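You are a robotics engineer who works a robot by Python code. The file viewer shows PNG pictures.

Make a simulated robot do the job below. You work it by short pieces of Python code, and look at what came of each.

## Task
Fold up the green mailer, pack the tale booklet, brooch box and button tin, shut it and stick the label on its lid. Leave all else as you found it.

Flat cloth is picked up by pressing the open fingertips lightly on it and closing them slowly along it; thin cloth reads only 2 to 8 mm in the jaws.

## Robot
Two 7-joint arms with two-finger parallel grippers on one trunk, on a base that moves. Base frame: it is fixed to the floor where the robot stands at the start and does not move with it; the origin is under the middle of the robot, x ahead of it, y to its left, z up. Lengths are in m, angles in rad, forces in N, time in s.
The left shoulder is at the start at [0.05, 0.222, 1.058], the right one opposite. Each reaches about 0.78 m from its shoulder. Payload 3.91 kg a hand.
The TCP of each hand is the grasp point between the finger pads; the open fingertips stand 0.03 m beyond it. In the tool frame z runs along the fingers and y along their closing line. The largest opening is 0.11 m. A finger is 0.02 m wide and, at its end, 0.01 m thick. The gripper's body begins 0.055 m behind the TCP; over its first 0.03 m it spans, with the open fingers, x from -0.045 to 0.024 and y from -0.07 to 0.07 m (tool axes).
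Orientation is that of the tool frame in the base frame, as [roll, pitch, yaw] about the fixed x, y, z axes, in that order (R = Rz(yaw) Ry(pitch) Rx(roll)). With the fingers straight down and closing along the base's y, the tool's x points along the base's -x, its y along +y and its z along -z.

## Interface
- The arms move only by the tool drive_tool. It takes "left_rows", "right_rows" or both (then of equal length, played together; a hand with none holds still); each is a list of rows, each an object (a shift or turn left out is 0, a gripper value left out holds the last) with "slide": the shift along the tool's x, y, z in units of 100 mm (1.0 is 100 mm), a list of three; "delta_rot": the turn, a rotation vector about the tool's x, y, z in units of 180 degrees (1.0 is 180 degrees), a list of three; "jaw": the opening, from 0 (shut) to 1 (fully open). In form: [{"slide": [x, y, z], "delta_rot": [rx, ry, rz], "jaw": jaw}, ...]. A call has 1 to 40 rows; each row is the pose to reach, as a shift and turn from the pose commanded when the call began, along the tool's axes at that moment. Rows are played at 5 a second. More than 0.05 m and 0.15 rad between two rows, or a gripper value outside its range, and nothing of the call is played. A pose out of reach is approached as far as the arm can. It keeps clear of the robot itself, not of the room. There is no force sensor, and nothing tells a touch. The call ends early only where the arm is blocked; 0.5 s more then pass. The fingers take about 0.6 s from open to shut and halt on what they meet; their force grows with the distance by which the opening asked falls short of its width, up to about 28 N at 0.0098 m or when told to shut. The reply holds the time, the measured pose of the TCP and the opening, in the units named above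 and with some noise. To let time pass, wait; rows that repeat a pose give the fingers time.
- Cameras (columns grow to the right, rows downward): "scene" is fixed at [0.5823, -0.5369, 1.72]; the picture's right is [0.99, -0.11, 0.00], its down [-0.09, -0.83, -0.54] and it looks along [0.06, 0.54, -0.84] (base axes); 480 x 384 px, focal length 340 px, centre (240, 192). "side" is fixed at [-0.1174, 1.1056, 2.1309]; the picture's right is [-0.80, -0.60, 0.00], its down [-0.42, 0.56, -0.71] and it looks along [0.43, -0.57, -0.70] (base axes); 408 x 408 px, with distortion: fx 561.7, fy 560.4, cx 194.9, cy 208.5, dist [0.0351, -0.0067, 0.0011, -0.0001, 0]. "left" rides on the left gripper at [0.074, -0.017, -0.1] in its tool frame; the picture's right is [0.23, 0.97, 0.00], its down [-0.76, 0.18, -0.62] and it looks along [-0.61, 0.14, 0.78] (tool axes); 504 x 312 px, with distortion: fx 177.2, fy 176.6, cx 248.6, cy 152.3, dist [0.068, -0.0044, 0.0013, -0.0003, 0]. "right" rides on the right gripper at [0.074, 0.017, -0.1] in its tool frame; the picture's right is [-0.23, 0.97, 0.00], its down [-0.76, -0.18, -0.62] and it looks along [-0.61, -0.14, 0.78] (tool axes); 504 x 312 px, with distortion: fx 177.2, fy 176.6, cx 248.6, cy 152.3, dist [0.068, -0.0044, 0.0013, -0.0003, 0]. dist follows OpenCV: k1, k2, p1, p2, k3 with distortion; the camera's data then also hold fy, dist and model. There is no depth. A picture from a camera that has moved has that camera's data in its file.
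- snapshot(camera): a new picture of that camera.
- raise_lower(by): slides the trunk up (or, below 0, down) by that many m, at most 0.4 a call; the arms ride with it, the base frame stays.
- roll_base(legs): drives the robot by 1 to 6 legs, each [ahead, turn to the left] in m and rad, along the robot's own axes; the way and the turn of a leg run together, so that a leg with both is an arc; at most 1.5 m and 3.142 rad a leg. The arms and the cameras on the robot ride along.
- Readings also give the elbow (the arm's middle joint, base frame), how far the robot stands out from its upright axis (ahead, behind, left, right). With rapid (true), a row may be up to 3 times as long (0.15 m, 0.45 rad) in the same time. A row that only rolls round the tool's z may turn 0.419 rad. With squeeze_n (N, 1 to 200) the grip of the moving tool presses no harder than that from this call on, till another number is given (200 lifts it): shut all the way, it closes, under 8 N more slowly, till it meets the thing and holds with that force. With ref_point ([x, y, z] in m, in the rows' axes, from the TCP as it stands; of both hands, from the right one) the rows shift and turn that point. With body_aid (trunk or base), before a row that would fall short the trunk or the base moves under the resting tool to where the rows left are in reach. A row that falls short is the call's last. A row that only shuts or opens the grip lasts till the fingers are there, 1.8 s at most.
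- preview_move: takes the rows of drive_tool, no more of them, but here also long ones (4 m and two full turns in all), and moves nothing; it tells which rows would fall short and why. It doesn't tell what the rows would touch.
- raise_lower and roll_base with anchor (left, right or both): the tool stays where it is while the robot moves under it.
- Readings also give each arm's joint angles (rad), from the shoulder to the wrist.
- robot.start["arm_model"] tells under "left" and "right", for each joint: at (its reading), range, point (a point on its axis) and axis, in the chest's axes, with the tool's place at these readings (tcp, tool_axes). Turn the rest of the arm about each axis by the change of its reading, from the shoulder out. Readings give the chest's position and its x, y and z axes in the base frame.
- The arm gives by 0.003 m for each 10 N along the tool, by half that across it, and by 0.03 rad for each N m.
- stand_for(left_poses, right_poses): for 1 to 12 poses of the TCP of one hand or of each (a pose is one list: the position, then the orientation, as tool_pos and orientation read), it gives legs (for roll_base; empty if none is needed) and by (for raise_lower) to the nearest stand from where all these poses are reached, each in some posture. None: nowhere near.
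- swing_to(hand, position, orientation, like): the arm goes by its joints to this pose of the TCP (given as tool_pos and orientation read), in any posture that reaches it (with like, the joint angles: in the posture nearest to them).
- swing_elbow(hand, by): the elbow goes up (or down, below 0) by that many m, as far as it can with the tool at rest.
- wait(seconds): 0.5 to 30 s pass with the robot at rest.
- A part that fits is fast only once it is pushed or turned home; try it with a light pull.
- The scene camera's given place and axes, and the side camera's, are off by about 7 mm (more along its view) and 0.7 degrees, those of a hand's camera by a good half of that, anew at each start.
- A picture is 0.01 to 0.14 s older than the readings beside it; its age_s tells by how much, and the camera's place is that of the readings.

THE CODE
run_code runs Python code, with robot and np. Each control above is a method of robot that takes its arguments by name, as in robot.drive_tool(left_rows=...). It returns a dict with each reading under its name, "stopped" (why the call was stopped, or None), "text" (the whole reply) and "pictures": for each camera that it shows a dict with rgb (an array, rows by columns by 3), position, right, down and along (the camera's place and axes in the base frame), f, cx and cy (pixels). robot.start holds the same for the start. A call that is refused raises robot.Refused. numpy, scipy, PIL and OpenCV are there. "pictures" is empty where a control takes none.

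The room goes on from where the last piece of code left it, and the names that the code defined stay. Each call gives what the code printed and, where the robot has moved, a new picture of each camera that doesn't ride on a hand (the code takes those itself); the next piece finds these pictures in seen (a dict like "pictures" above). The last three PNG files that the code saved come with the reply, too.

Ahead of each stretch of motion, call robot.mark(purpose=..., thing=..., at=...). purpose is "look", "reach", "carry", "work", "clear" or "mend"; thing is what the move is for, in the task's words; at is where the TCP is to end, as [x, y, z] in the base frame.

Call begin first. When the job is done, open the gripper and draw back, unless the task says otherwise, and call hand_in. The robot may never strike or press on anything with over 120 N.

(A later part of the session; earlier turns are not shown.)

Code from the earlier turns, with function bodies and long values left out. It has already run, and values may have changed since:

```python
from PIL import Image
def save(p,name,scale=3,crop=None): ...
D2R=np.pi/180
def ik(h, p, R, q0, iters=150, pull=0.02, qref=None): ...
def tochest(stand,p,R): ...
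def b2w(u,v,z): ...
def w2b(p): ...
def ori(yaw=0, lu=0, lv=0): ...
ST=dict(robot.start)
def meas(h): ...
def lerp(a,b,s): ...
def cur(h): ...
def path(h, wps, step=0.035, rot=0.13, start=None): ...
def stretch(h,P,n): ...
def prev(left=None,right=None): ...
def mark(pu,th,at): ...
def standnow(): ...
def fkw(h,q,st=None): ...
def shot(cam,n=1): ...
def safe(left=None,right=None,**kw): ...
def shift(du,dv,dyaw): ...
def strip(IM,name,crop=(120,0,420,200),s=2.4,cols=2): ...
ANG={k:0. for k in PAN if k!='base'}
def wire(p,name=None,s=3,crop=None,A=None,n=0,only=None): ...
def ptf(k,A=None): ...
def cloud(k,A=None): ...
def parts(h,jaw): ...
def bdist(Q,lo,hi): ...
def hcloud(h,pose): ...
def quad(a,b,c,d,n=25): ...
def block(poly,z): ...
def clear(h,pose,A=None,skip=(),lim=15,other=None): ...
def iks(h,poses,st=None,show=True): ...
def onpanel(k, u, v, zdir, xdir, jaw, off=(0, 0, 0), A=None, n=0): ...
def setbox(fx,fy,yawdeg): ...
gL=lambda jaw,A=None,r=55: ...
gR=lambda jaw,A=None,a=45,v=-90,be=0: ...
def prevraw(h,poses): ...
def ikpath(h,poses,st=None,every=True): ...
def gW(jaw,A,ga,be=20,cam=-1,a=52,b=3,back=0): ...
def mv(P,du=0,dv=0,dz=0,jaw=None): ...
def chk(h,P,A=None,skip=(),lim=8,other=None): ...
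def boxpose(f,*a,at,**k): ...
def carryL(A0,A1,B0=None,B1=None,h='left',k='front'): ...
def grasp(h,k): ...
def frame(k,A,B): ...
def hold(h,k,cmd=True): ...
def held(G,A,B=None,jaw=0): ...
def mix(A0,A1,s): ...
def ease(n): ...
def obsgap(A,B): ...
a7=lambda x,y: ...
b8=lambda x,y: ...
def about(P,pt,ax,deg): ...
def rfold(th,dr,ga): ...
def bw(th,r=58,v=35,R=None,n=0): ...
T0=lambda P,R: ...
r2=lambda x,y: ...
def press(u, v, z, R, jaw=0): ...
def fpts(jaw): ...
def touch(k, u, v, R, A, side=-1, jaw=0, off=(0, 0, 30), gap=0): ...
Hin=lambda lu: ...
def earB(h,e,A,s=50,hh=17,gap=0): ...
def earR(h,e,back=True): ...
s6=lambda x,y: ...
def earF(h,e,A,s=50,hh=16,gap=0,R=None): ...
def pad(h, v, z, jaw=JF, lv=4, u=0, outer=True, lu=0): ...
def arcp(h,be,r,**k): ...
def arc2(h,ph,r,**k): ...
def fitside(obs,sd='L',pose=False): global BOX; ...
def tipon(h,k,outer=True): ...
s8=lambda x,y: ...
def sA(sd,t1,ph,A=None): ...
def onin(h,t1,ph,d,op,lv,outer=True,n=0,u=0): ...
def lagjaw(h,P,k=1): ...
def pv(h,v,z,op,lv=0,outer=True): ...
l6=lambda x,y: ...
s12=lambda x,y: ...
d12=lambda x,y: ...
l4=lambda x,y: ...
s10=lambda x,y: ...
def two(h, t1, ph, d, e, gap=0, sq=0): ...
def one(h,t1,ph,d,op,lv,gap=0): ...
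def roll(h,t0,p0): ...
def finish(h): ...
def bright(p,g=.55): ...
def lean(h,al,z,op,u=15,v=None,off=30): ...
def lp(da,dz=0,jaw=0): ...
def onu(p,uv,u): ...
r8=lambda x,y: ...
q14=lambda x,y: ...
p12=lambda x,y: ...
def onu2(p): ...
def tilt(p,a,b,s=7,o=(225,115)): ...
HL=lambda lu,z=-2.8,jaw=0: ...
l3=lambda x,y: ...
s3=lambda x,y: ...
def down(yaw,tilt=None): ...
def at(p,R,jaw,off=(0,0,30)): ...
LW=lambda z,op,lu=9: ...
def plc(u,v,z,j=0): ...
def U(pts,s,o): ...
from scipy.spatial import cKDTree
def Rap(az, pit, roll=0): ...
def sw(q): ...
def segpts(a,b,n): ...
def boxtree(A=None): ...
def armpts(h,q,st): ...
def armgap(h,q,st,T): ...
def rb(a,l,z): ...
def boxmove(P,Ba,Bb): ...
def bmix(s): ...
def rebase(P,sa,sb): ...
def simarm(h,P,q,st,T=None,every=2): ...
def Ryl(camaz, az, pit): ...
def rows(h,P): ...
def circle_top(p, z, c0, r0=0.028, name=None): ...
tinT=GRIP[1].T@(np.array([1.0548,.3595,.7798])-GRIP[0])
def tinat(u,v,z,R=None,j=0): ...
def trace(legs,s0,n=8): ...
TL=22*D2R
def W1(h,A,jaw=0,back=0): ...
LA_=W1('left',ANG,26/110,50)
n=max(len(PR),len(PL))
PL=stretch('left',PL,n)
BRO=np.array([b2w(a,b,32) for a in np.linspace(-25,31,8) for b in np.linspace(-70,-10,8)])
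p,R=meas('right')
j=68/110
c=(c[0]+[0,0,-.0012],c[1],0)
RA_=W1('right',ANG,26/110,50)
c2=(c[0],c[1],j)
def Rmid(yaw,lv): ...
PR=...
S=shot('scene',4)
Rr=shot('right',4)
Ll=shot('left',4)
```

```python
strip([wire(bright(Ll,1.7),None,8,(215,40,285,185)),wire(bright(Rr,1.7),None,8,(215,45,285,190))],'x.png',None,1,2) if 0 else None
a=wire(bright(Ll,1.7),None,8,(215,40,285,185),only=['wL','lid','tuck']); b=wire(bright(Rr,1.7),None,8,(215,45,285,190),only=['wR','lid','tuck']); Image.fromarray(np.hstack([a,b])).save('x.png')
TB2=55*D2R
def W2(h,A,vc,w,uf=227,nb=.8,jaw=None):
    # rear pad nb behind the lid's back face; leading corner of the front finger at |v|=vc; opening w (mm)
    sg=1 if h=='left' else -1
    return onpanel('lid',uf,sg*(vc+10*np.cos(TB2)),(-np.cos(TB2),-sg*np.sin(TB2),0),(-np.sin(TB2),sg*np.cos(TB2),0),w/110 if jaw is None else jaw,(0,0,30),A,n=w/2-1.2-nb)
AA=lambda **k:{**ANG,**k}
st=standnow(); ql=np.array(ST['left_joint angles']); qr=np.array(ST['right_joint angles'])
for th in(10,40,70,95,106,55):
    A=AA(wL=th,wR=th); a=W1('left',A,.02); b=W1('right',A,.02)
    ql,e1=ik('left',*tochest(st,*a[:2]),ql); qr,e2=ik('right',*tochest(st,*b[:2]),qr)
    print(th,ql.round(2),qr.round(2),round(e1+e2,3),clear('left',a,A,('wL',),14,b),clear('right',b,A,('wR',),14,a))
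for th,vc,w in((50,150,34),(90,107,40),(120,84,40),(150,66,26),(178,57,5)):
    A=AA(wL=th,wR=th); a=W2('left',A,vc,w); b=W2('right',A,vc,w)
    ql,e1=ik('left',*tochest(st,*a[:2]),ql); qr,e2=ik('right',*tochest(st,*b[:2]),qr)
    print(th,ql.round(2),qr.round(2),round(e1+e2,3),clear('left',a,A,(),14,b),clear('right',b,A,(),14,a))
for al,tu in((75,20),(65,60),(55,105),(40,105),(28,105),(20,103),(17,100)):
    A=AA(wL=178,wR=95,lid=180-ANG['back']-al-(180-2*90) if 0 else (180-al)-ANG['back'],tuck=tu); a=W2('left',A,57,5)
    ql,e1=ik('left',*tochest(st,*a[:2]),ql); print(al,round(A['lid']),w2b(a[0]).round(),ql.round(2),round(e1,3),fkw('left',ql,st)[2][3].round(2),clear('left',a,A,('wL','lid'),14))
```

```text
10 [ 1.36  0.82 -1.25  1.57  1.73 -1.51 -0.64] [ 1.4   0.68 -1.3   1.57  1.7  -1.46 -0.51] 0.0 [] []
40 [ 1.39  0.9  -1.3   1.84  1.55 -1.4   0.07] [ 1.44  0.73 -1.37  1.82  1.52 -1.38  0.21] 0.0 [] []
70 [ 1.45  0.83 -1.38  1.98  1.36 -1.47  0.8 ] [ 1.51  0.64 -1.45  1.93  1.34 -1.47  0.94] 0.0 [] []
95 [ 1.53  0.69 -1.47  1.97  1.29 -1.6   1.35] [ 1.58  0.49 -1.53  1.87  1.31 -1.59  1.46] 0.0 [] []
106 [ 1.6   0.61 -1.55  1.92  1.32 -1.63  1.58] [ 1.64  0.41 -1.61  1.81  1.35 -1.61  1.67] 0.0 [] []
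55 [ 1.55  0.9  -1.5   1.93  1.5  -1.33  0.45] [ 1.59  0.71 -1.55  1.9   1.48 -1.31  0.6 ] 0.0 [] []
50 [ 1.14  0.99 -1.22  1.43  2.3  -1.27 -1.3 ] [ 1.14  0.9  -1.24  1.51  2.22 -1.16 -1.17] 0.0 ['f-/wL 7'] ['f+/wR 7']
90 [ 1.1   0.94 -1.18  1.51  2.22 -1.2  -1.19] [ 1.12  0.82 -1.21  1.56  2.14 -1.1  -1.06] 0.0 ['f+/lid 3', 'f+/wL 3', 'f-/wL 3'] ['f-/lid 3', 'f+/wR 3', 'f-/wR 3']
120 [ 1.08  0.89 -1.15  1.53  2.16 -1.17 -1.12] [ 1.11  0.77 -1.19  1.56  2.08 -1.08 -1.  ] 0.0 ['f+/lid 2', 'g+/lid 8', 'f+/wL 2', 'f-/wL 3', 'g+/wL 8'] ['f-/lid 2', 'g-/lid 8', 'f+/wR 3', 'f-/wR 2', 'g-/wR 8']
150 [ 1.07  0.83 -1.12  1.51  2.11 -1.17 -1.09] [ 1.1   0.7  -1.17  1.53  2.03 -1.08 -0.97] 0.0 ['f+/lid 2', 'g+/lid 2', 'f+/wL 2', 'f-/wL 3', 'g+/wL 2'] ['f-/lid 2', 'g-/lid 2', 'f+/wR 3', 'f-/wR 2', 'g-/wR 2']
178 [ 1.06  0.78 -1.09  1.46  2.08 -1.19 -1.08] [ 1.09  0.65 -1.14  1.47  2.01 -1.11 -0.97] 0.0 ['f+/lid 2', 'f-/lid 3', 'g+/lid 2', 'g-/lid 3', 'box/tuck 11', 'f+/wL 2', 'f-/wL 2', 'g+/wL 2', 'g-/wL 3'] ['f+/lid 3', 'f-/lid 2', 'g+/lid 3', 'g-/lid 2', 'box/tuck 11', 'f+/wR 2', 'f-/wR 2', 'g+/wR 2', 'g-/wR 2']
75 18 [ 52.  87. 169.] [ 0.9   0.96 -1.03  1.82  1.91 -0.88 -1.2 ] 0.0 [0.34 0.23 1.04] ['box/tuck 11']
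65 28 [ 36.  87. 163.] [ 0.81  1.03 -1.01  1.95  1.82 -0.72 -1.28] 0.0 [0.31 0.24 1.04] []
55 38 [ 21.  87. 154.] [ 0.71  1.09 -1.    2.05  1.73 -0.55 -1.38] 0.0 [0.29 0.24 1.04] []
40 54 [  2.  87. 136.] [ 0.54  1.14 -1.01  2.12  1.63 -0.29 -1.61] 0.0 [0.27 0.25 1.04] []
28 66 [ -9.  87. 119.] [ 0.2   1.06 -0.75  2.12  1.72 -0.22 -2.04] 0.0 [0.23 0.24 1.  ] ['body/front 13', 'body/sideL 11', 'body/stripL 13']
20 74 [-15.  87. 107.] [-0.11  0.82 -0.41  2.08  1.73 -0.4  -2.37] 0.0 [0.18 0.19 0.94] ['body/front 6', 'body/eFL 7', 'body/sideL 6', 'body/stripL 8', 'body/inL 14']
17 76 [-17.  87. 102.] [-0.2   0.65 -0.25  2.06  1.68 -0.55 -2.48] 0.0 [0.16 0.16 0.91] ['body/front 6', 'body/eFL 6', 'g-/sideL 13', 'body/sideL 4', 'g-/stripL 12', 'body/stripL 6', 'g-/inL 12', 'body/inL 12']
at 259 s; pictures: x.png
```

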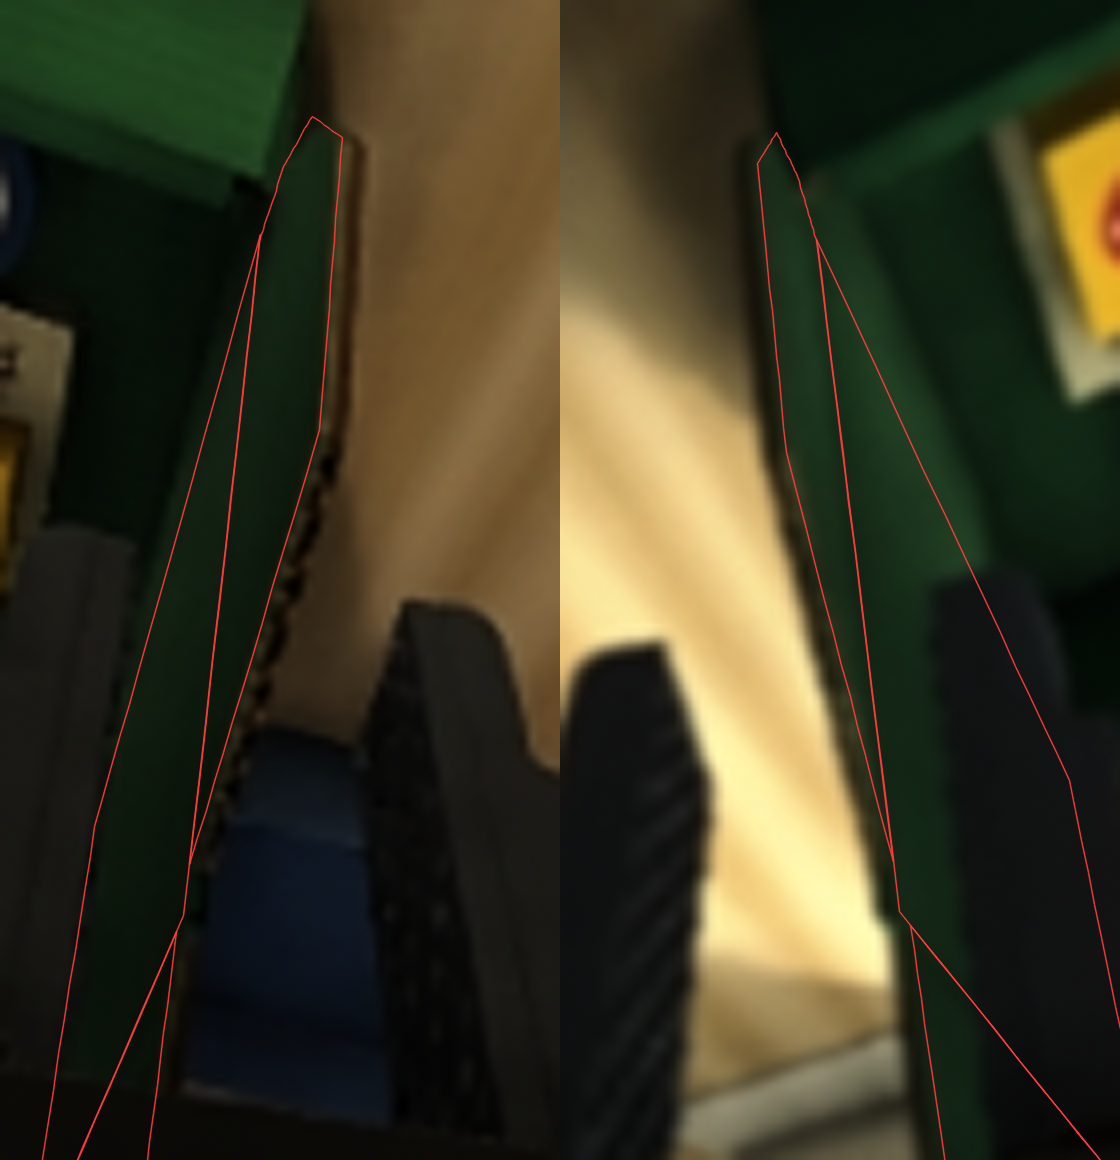

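```python
ANG['lid']=-2.9; ANG['wL']=-.3; ANG['wR']=9.5
for th in(108,110,112,114):
    A=AA(wL=th,wR=th); a=W1('left',A,.02); b=W1('right',A,.02); print(th,clear('left',a,A,('wL',),20,b),clear('right',b,A,('wR',),20,a))
j=24/110
PL=path('left',[W1('left',ANG,j,15)+(.02,),W1('left',ANG,j)+(.012,)]); PR=path('right',[W1('right',ANG,j,15)+(.02,),W1('right',ANG,j)+(.012,)])
safe(PL,PR,quiet=True); safe([W1('left',ANG,0)],[W1('right',ANG,0)],squeeze_n=200)
Rr=shot('right',3); Ll=shot('left',3); wire(bright(Rr,1.5),'r.png',3); wire(bright(Ll,1.5),'l.png',3);
```

```text
108 ['body/other 13'] ['body/other 13']
110 ['body/tuck 19', 'box/tuck 19', 'body/other 7', 'wrist/other 13', 'cam/other 12'] ['body/tuck 20', 'box/tuck 19', 'body/other 7', 'wrist/other 13', 'cam/other 12']
112 ['body/tuck 17', 'box/tuck 18', 'body/other 1', 'wrist/other 3', 'cam/other 0'] ['body/tuck 17', 'box/tuck 19', 'body/other 1', 'wrist/other 3', 'cam/other 0']
114 ['body/tuck 14', 'box/tuck 17', 'body/other -1', 'wrist/other -1', 'cam/other -2', 'brk/other 19'] ['body/tuck 14', 'box/tuck 18', 'body/other -1', 'wrist/other -1', 'cam/other -2', 'brk/other 19']
left box [ 91.2 153.2 196.9] err [-0.9  0.5 -1. ] rot [ 0.1  0.1 -0.3] w 0.0019 q [ 1.34  0.75 -1.2   1.45  1.74 -1.6  -0.87]
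right box [  84.8 -150.8  198.6] err [ 0.7  1.3 -0.2] rot [-0.2 -0.1  0.1] w 0.002 q [ 1.39  0.66 -1.29  1.55  1.7  -1.48 -0.52]
t 261.1 base [0.169, -0.2426, 0.068] chest [0.168, -0.243, 1.1505]
at 261 s; pictures: scene, side, r.png, l.png
```

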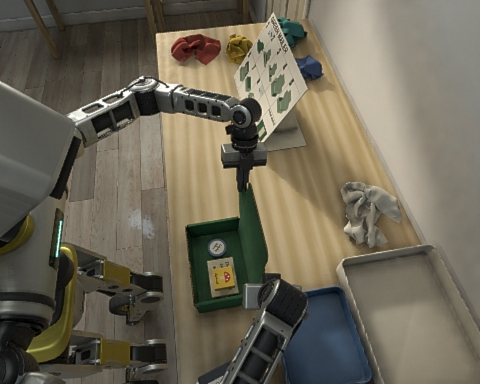

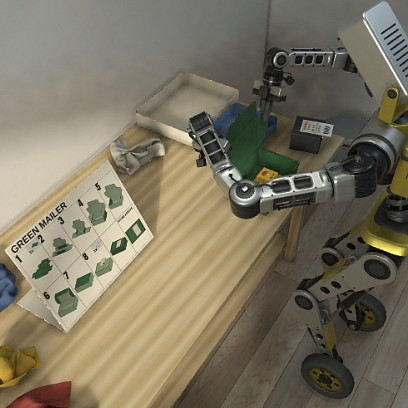

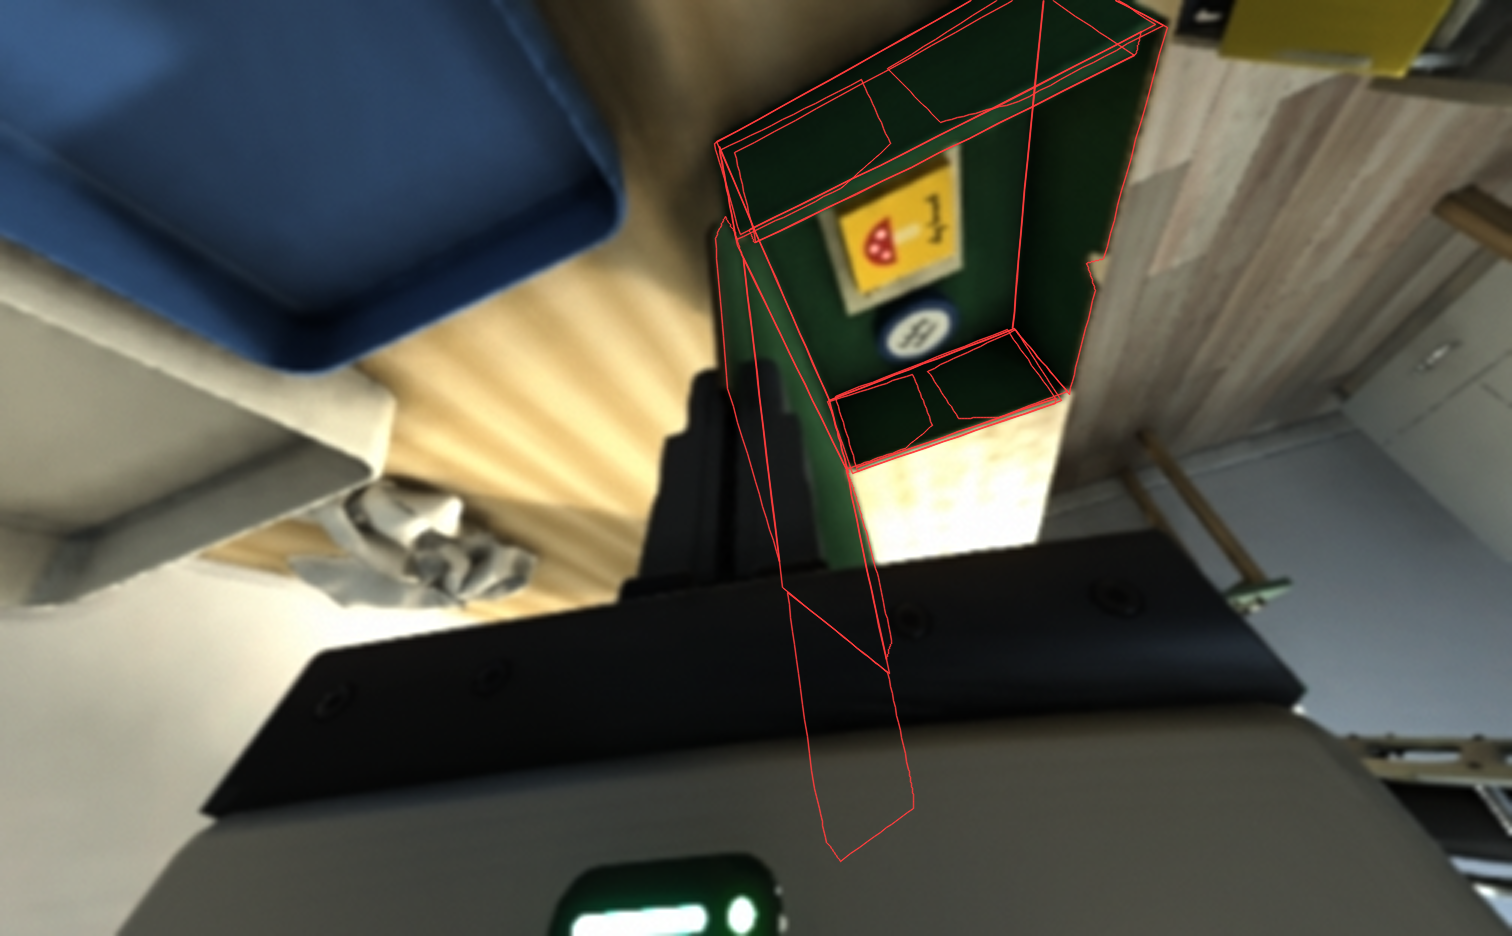

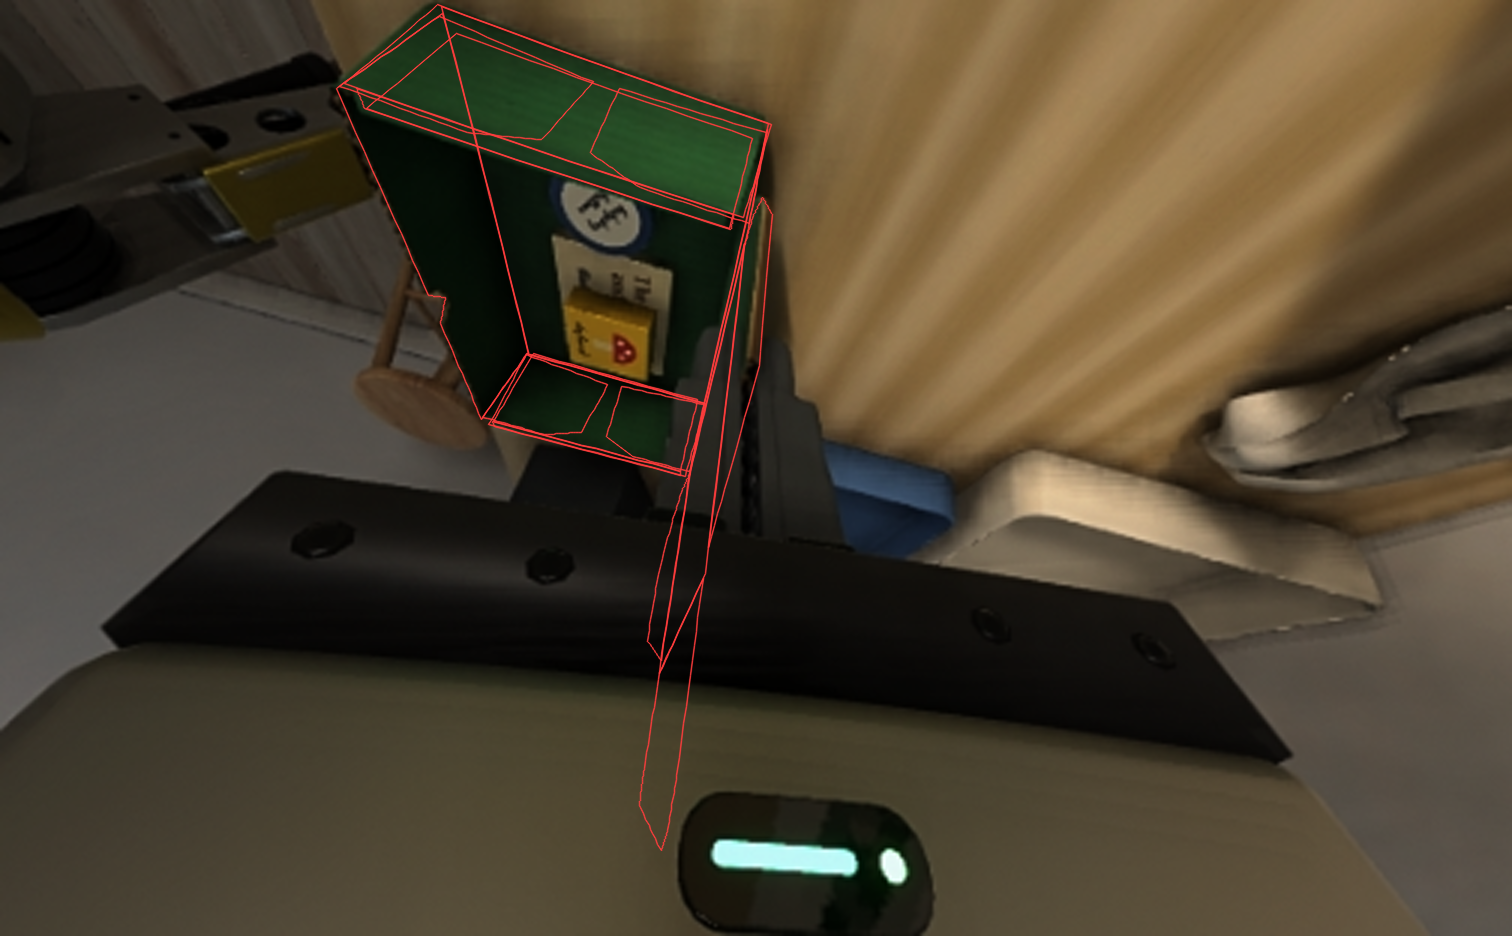

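```python
A0=dict(ANG); A1=AA(wL=105,wR=105); A2=AA(wL=52,wR=52)
seq=[mix(A0,A1,s) for s in np.linspace(0,1,15)[1:]]+[A1]+[mix(A1,A2,s) for s in np.linspace(0,1,8)[1:]]
PL=[W1('left',A) for A in seq]; PR=[W1('right',A) for A in seq]
mark('work','lid wings',W1('right',A1)[0]); safe(PL[:15],PR[:15]); ANG.update(A1)
Rr=shot('right',2); S=shot('scene',2); wire(bright(Rr,1.5),'r.png',3); wire(S,'s.png',6,(150,150,310,340));
```

```text
left box [ 45.3  92.7 203.7] err [-1.2 -0.6  0.7] rot [-0.2 -0.3 -0.4] w 0.0019 q [ 1.42  0.6  -1.34  1.92  1.22 -1.77  1.5 ]
right box [ 45.6 -92.5 202.6] err [-1.   0.8 -0.4] rot [ 0.1 -0.   0.2] w 0.0023 q [ 1.51  0.4  -1.44  1.81  1.26 -1.73  1.61]
t 264.2 base [0.169, -0.2426, 0.068] chest [0.1666, -0.2441, 1.1474]
at 264 s; pictures: scene, side, r.png, s.png
```

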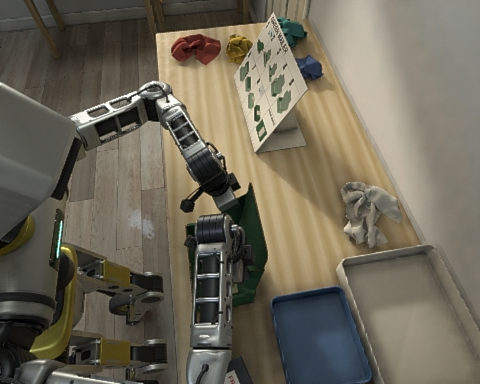

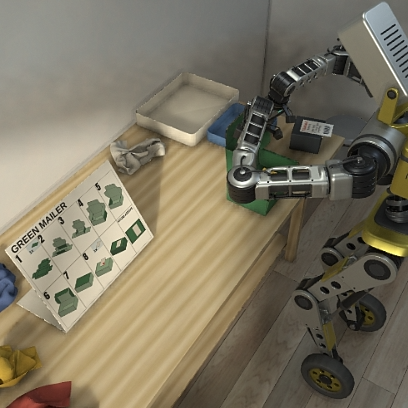

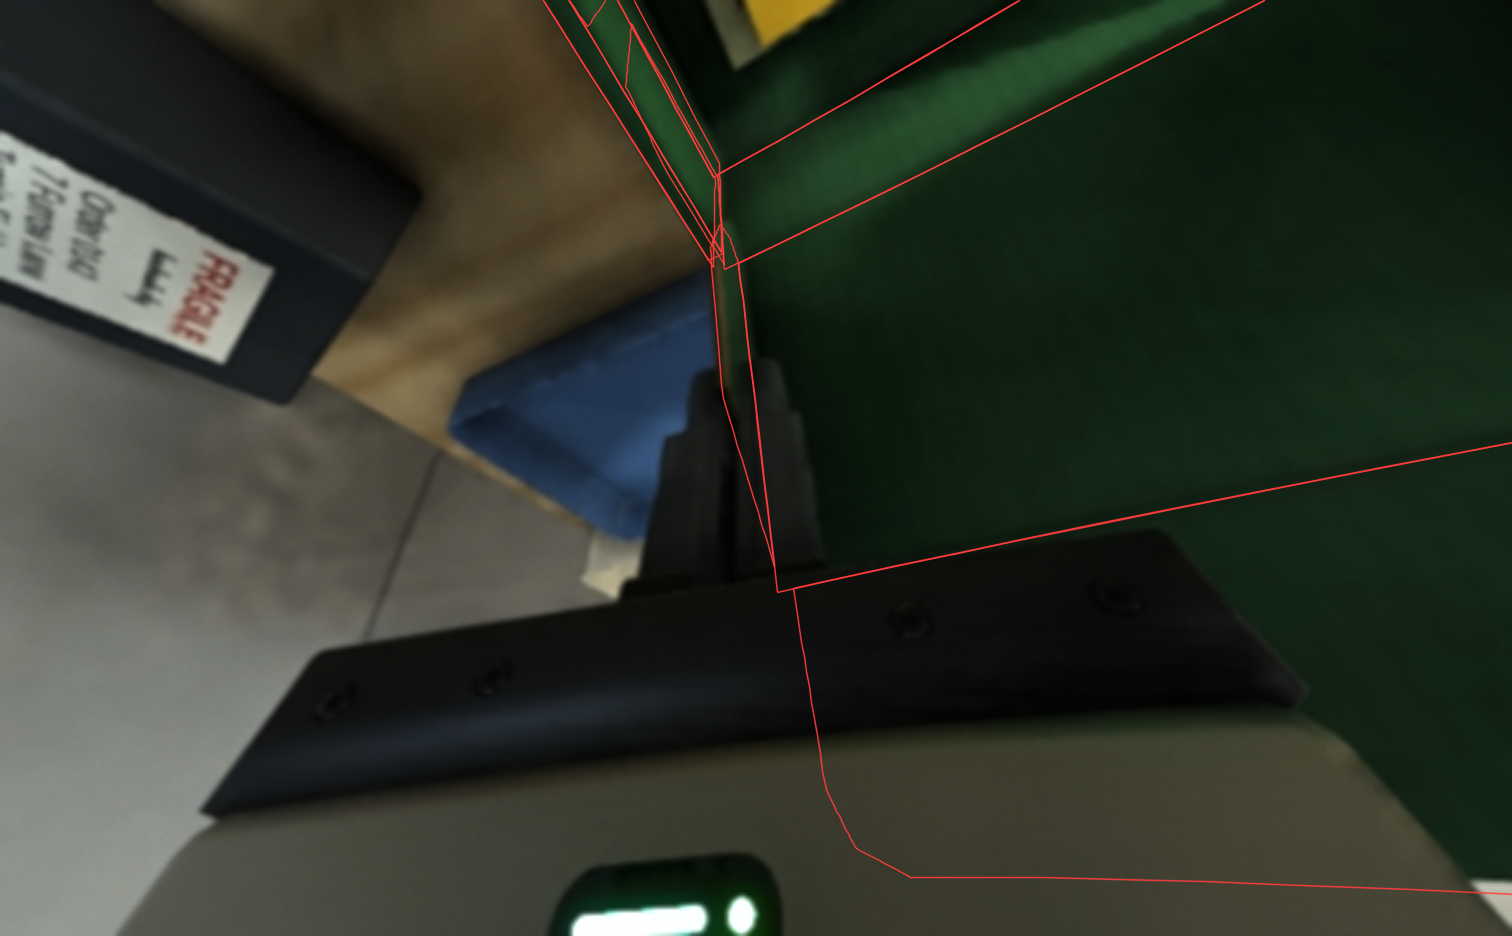

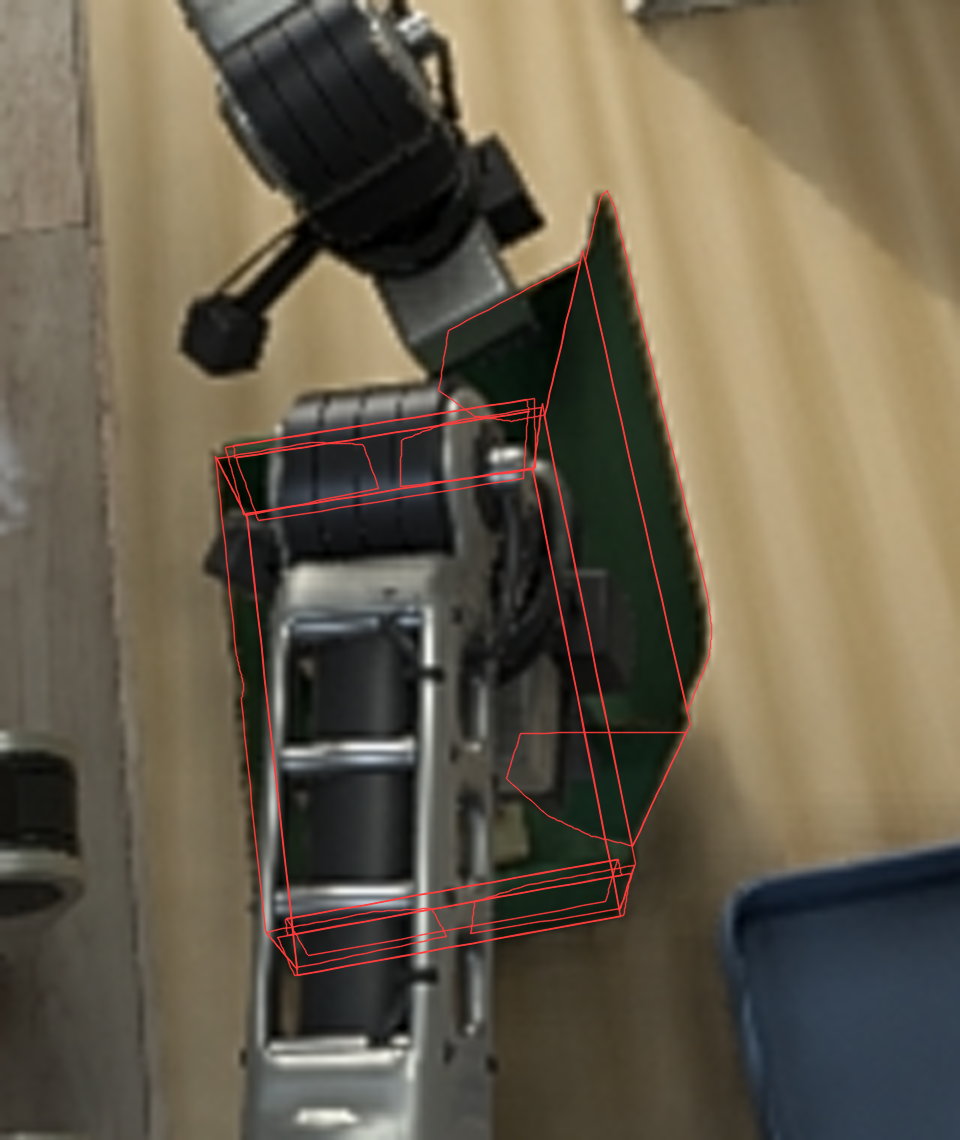

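```python
RLab=shot('right',5)
TB2=65*D2R
_W2=W2
W2=lambda h,A,vc,w,uf=238,nb=.8,jaw=None:_W2(h,A,vc,w,uf,nb,jaw)
def W1x(h,A,jaw,r,uf,tl):
    sg=1 if h=='left' else -1; tl*=D2R
    return onpanel('wL' if sg>0 else 'wR',uf,sg*(105.5+r),(-np.cos(tl),-sg*np.sin(tl),0),(-np.sin(tl),sg*np.cos(tl),0),jaw,(0,0,30),A)
Q={}
for h,P in(('left',PL),('right',PR)):
    j=22/110; o=W1(h,A2,j); e=W2(h,A2,160,34)
    x1=W1x(h,A2,j,80,247,40); m_=lerp(x1,e,.5); sg=1 if h=='left' else -1
    m_=mv(m_,-6,sg*16,0)
    Q[h]=P[15:]+[P[-1],o,o]+path(h,[x1+(.018,),m_,e],start=o,rot=.147,step=.02)
print(len(Q['left']),len(Q['right']))
for th in(46,52,57):
    print(th); chk('left',Q['left'][11:],AA(wL=th,wR=th),lim=5); chk('right',Q['right'][11:],AA(wL=th,wR=th),lim=5)
prev(Q['left'],Q['right'])
```

```text
20 20
46
left 0 ['f+/wL 5']
right 0 ['f-/wR 5']
52
57
every row is in reach
at 264 s; pictures: scene, side
```

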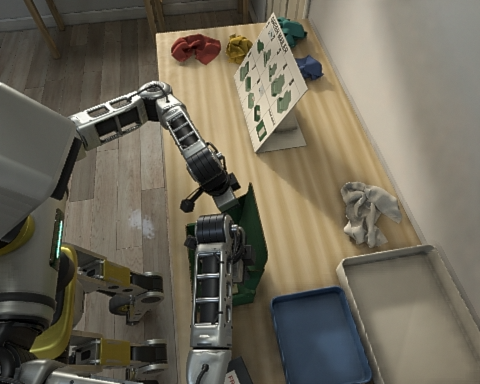

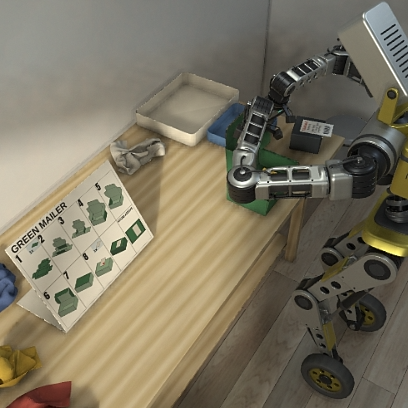

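```python
mark('work','lid wings',Q['right'][-1][0]); safe(Q['left'],Q['right']); ANG.update(A2)
S=shot('scene',4); Rr=shot('right',4); Ll=shot('left',4)
wire(bright(Rr,1.5),'r.png',3); wire(bright(Ll,1.5),'l.png',3); wire(S,'s.png',6,(150,150,310,340));
```

```text
left box [ 72.8 189.9 180.1] err [-1.9 -1.5  0.5] rot [-0.1  0.2 -0.3] w 0.0339 q [ 0.97  0.98 -1.03  1.36  2.39 -1.34 -1.38]
right box [  74.5 -191.4  178.9] err [-0.2  0.1 -0.7] rot [ 0.1 -0.1 -0.1] w 0.0338 q [ 1.    0.9  -1.09  1.45  2.34 -1.18 -1.29]
t 269.3 base [0.169, -0.2426, 0.068] chest [0.1677, -0.2452, 1.1499]
at 269 s; pictures: scene, side, r.png, l.png, s.png
```

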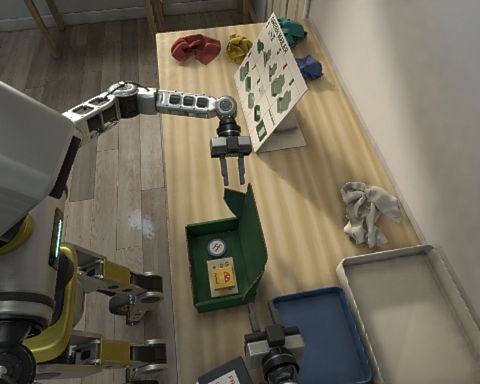

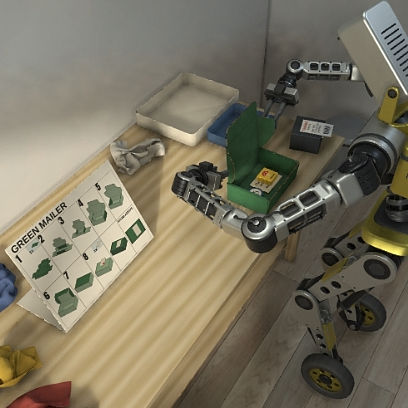

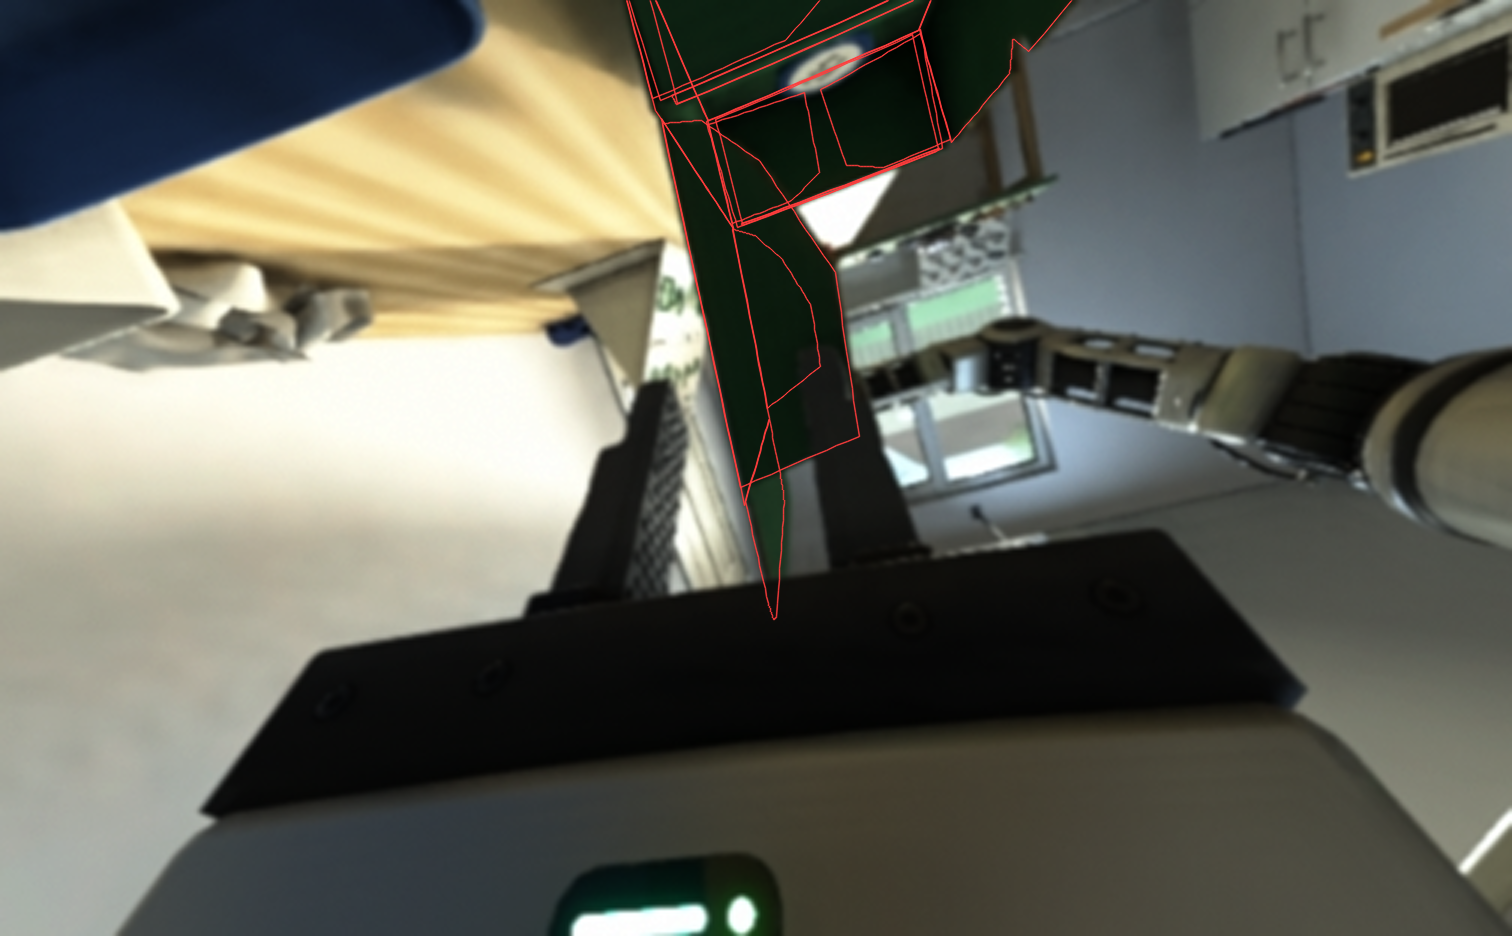

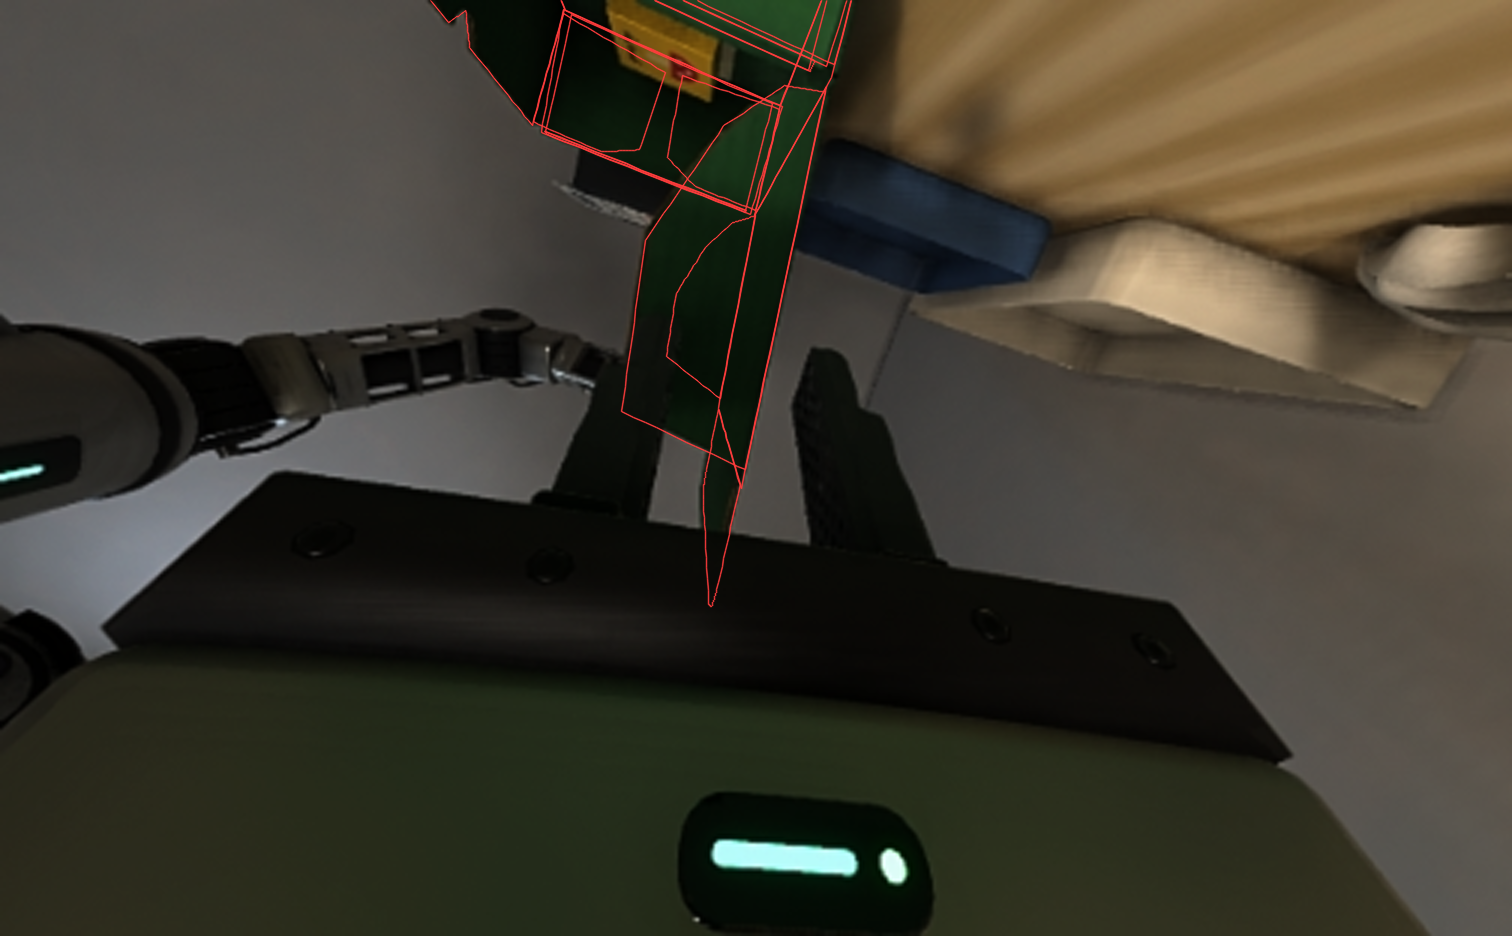

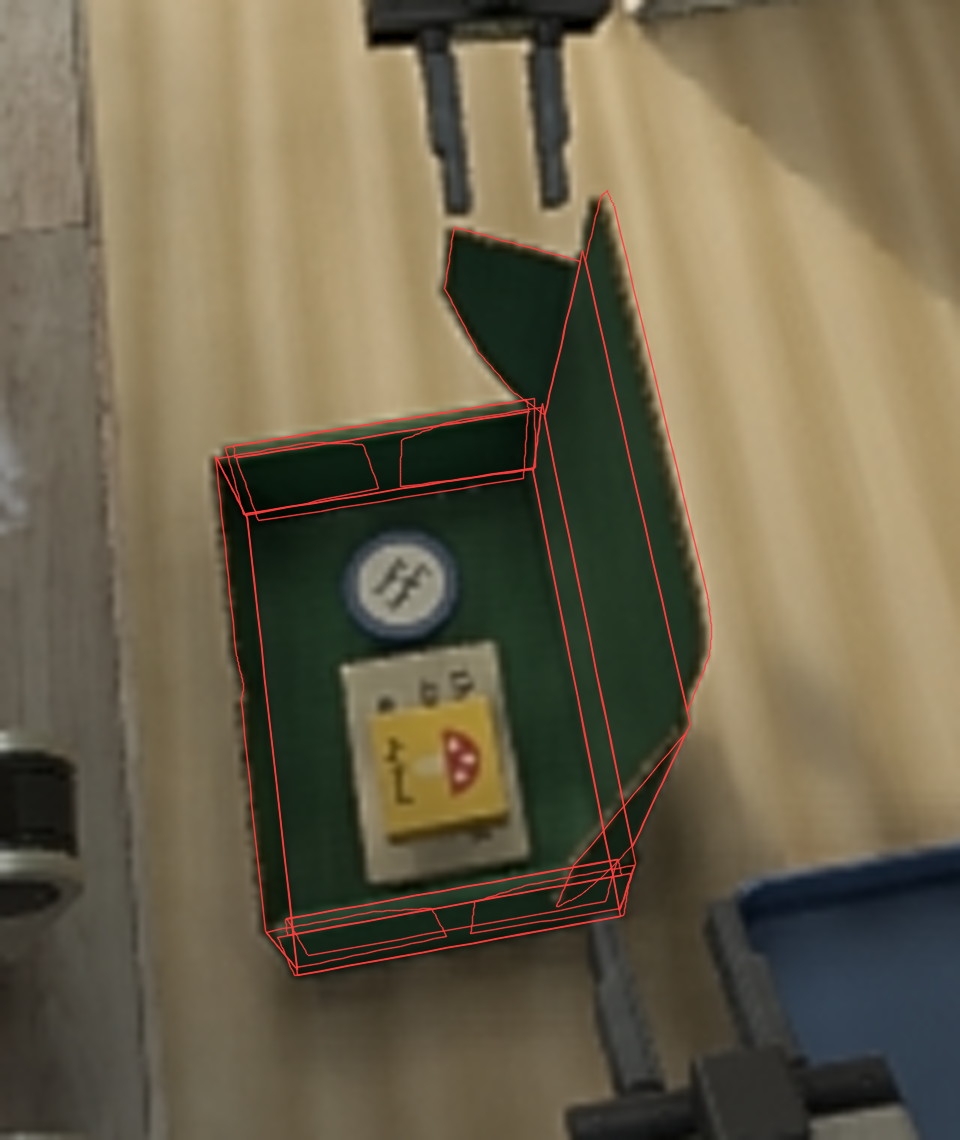

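```python
shift(-1.2,0,0); ANG['wL']=52; ANG['wR']=54
wp=[(145,35,3),(132,37,3),(119,39,3),(107,41,3),(95,42,2.2),(84,41,1.2)]
PL=[mv(W2('left',ANG,a,b,nb=c),1.4,1.0,0) for a,b,c in wp]; PR=[W2('right',ANG,a,b,nb=c) for a,b,c in wp]
safe(PL,PR); ANG['wL']=ANG['wR']=120
S=shot('scene',4); Rr=shot('right',4); Ll=shot('left',4)
wire(bright(Rr,1.5),'r.png',3); wire(bright(Ll,1.5),'l.png',3); wire(S,'s.png',6,(150,150,310,340));
```

```text
left box [ 71.8 118.1 179.3] err [-1.2  1.6 -0.6] rot [ 0.1  0.2 -0.4] w 0.0409 q [ 1.    0.9  -1.09  1.49  2.33 -1.16 -1.26]
right box [  71.2 -116.3  179. ] err [-0.5 -0.8 -0.9] rot [ 0.1 -0.  -0. ] w 0.0412 q [ 1.03  0.78 -1.14  1.54  2.25 -1.03 -1.15]
t 270.8 base [0.169, -0.2426, 0.068] chest [0.168, -0.2432, 1.1518]
at 271 s; pictures: scene, side, r.png, l.png, s.png
```

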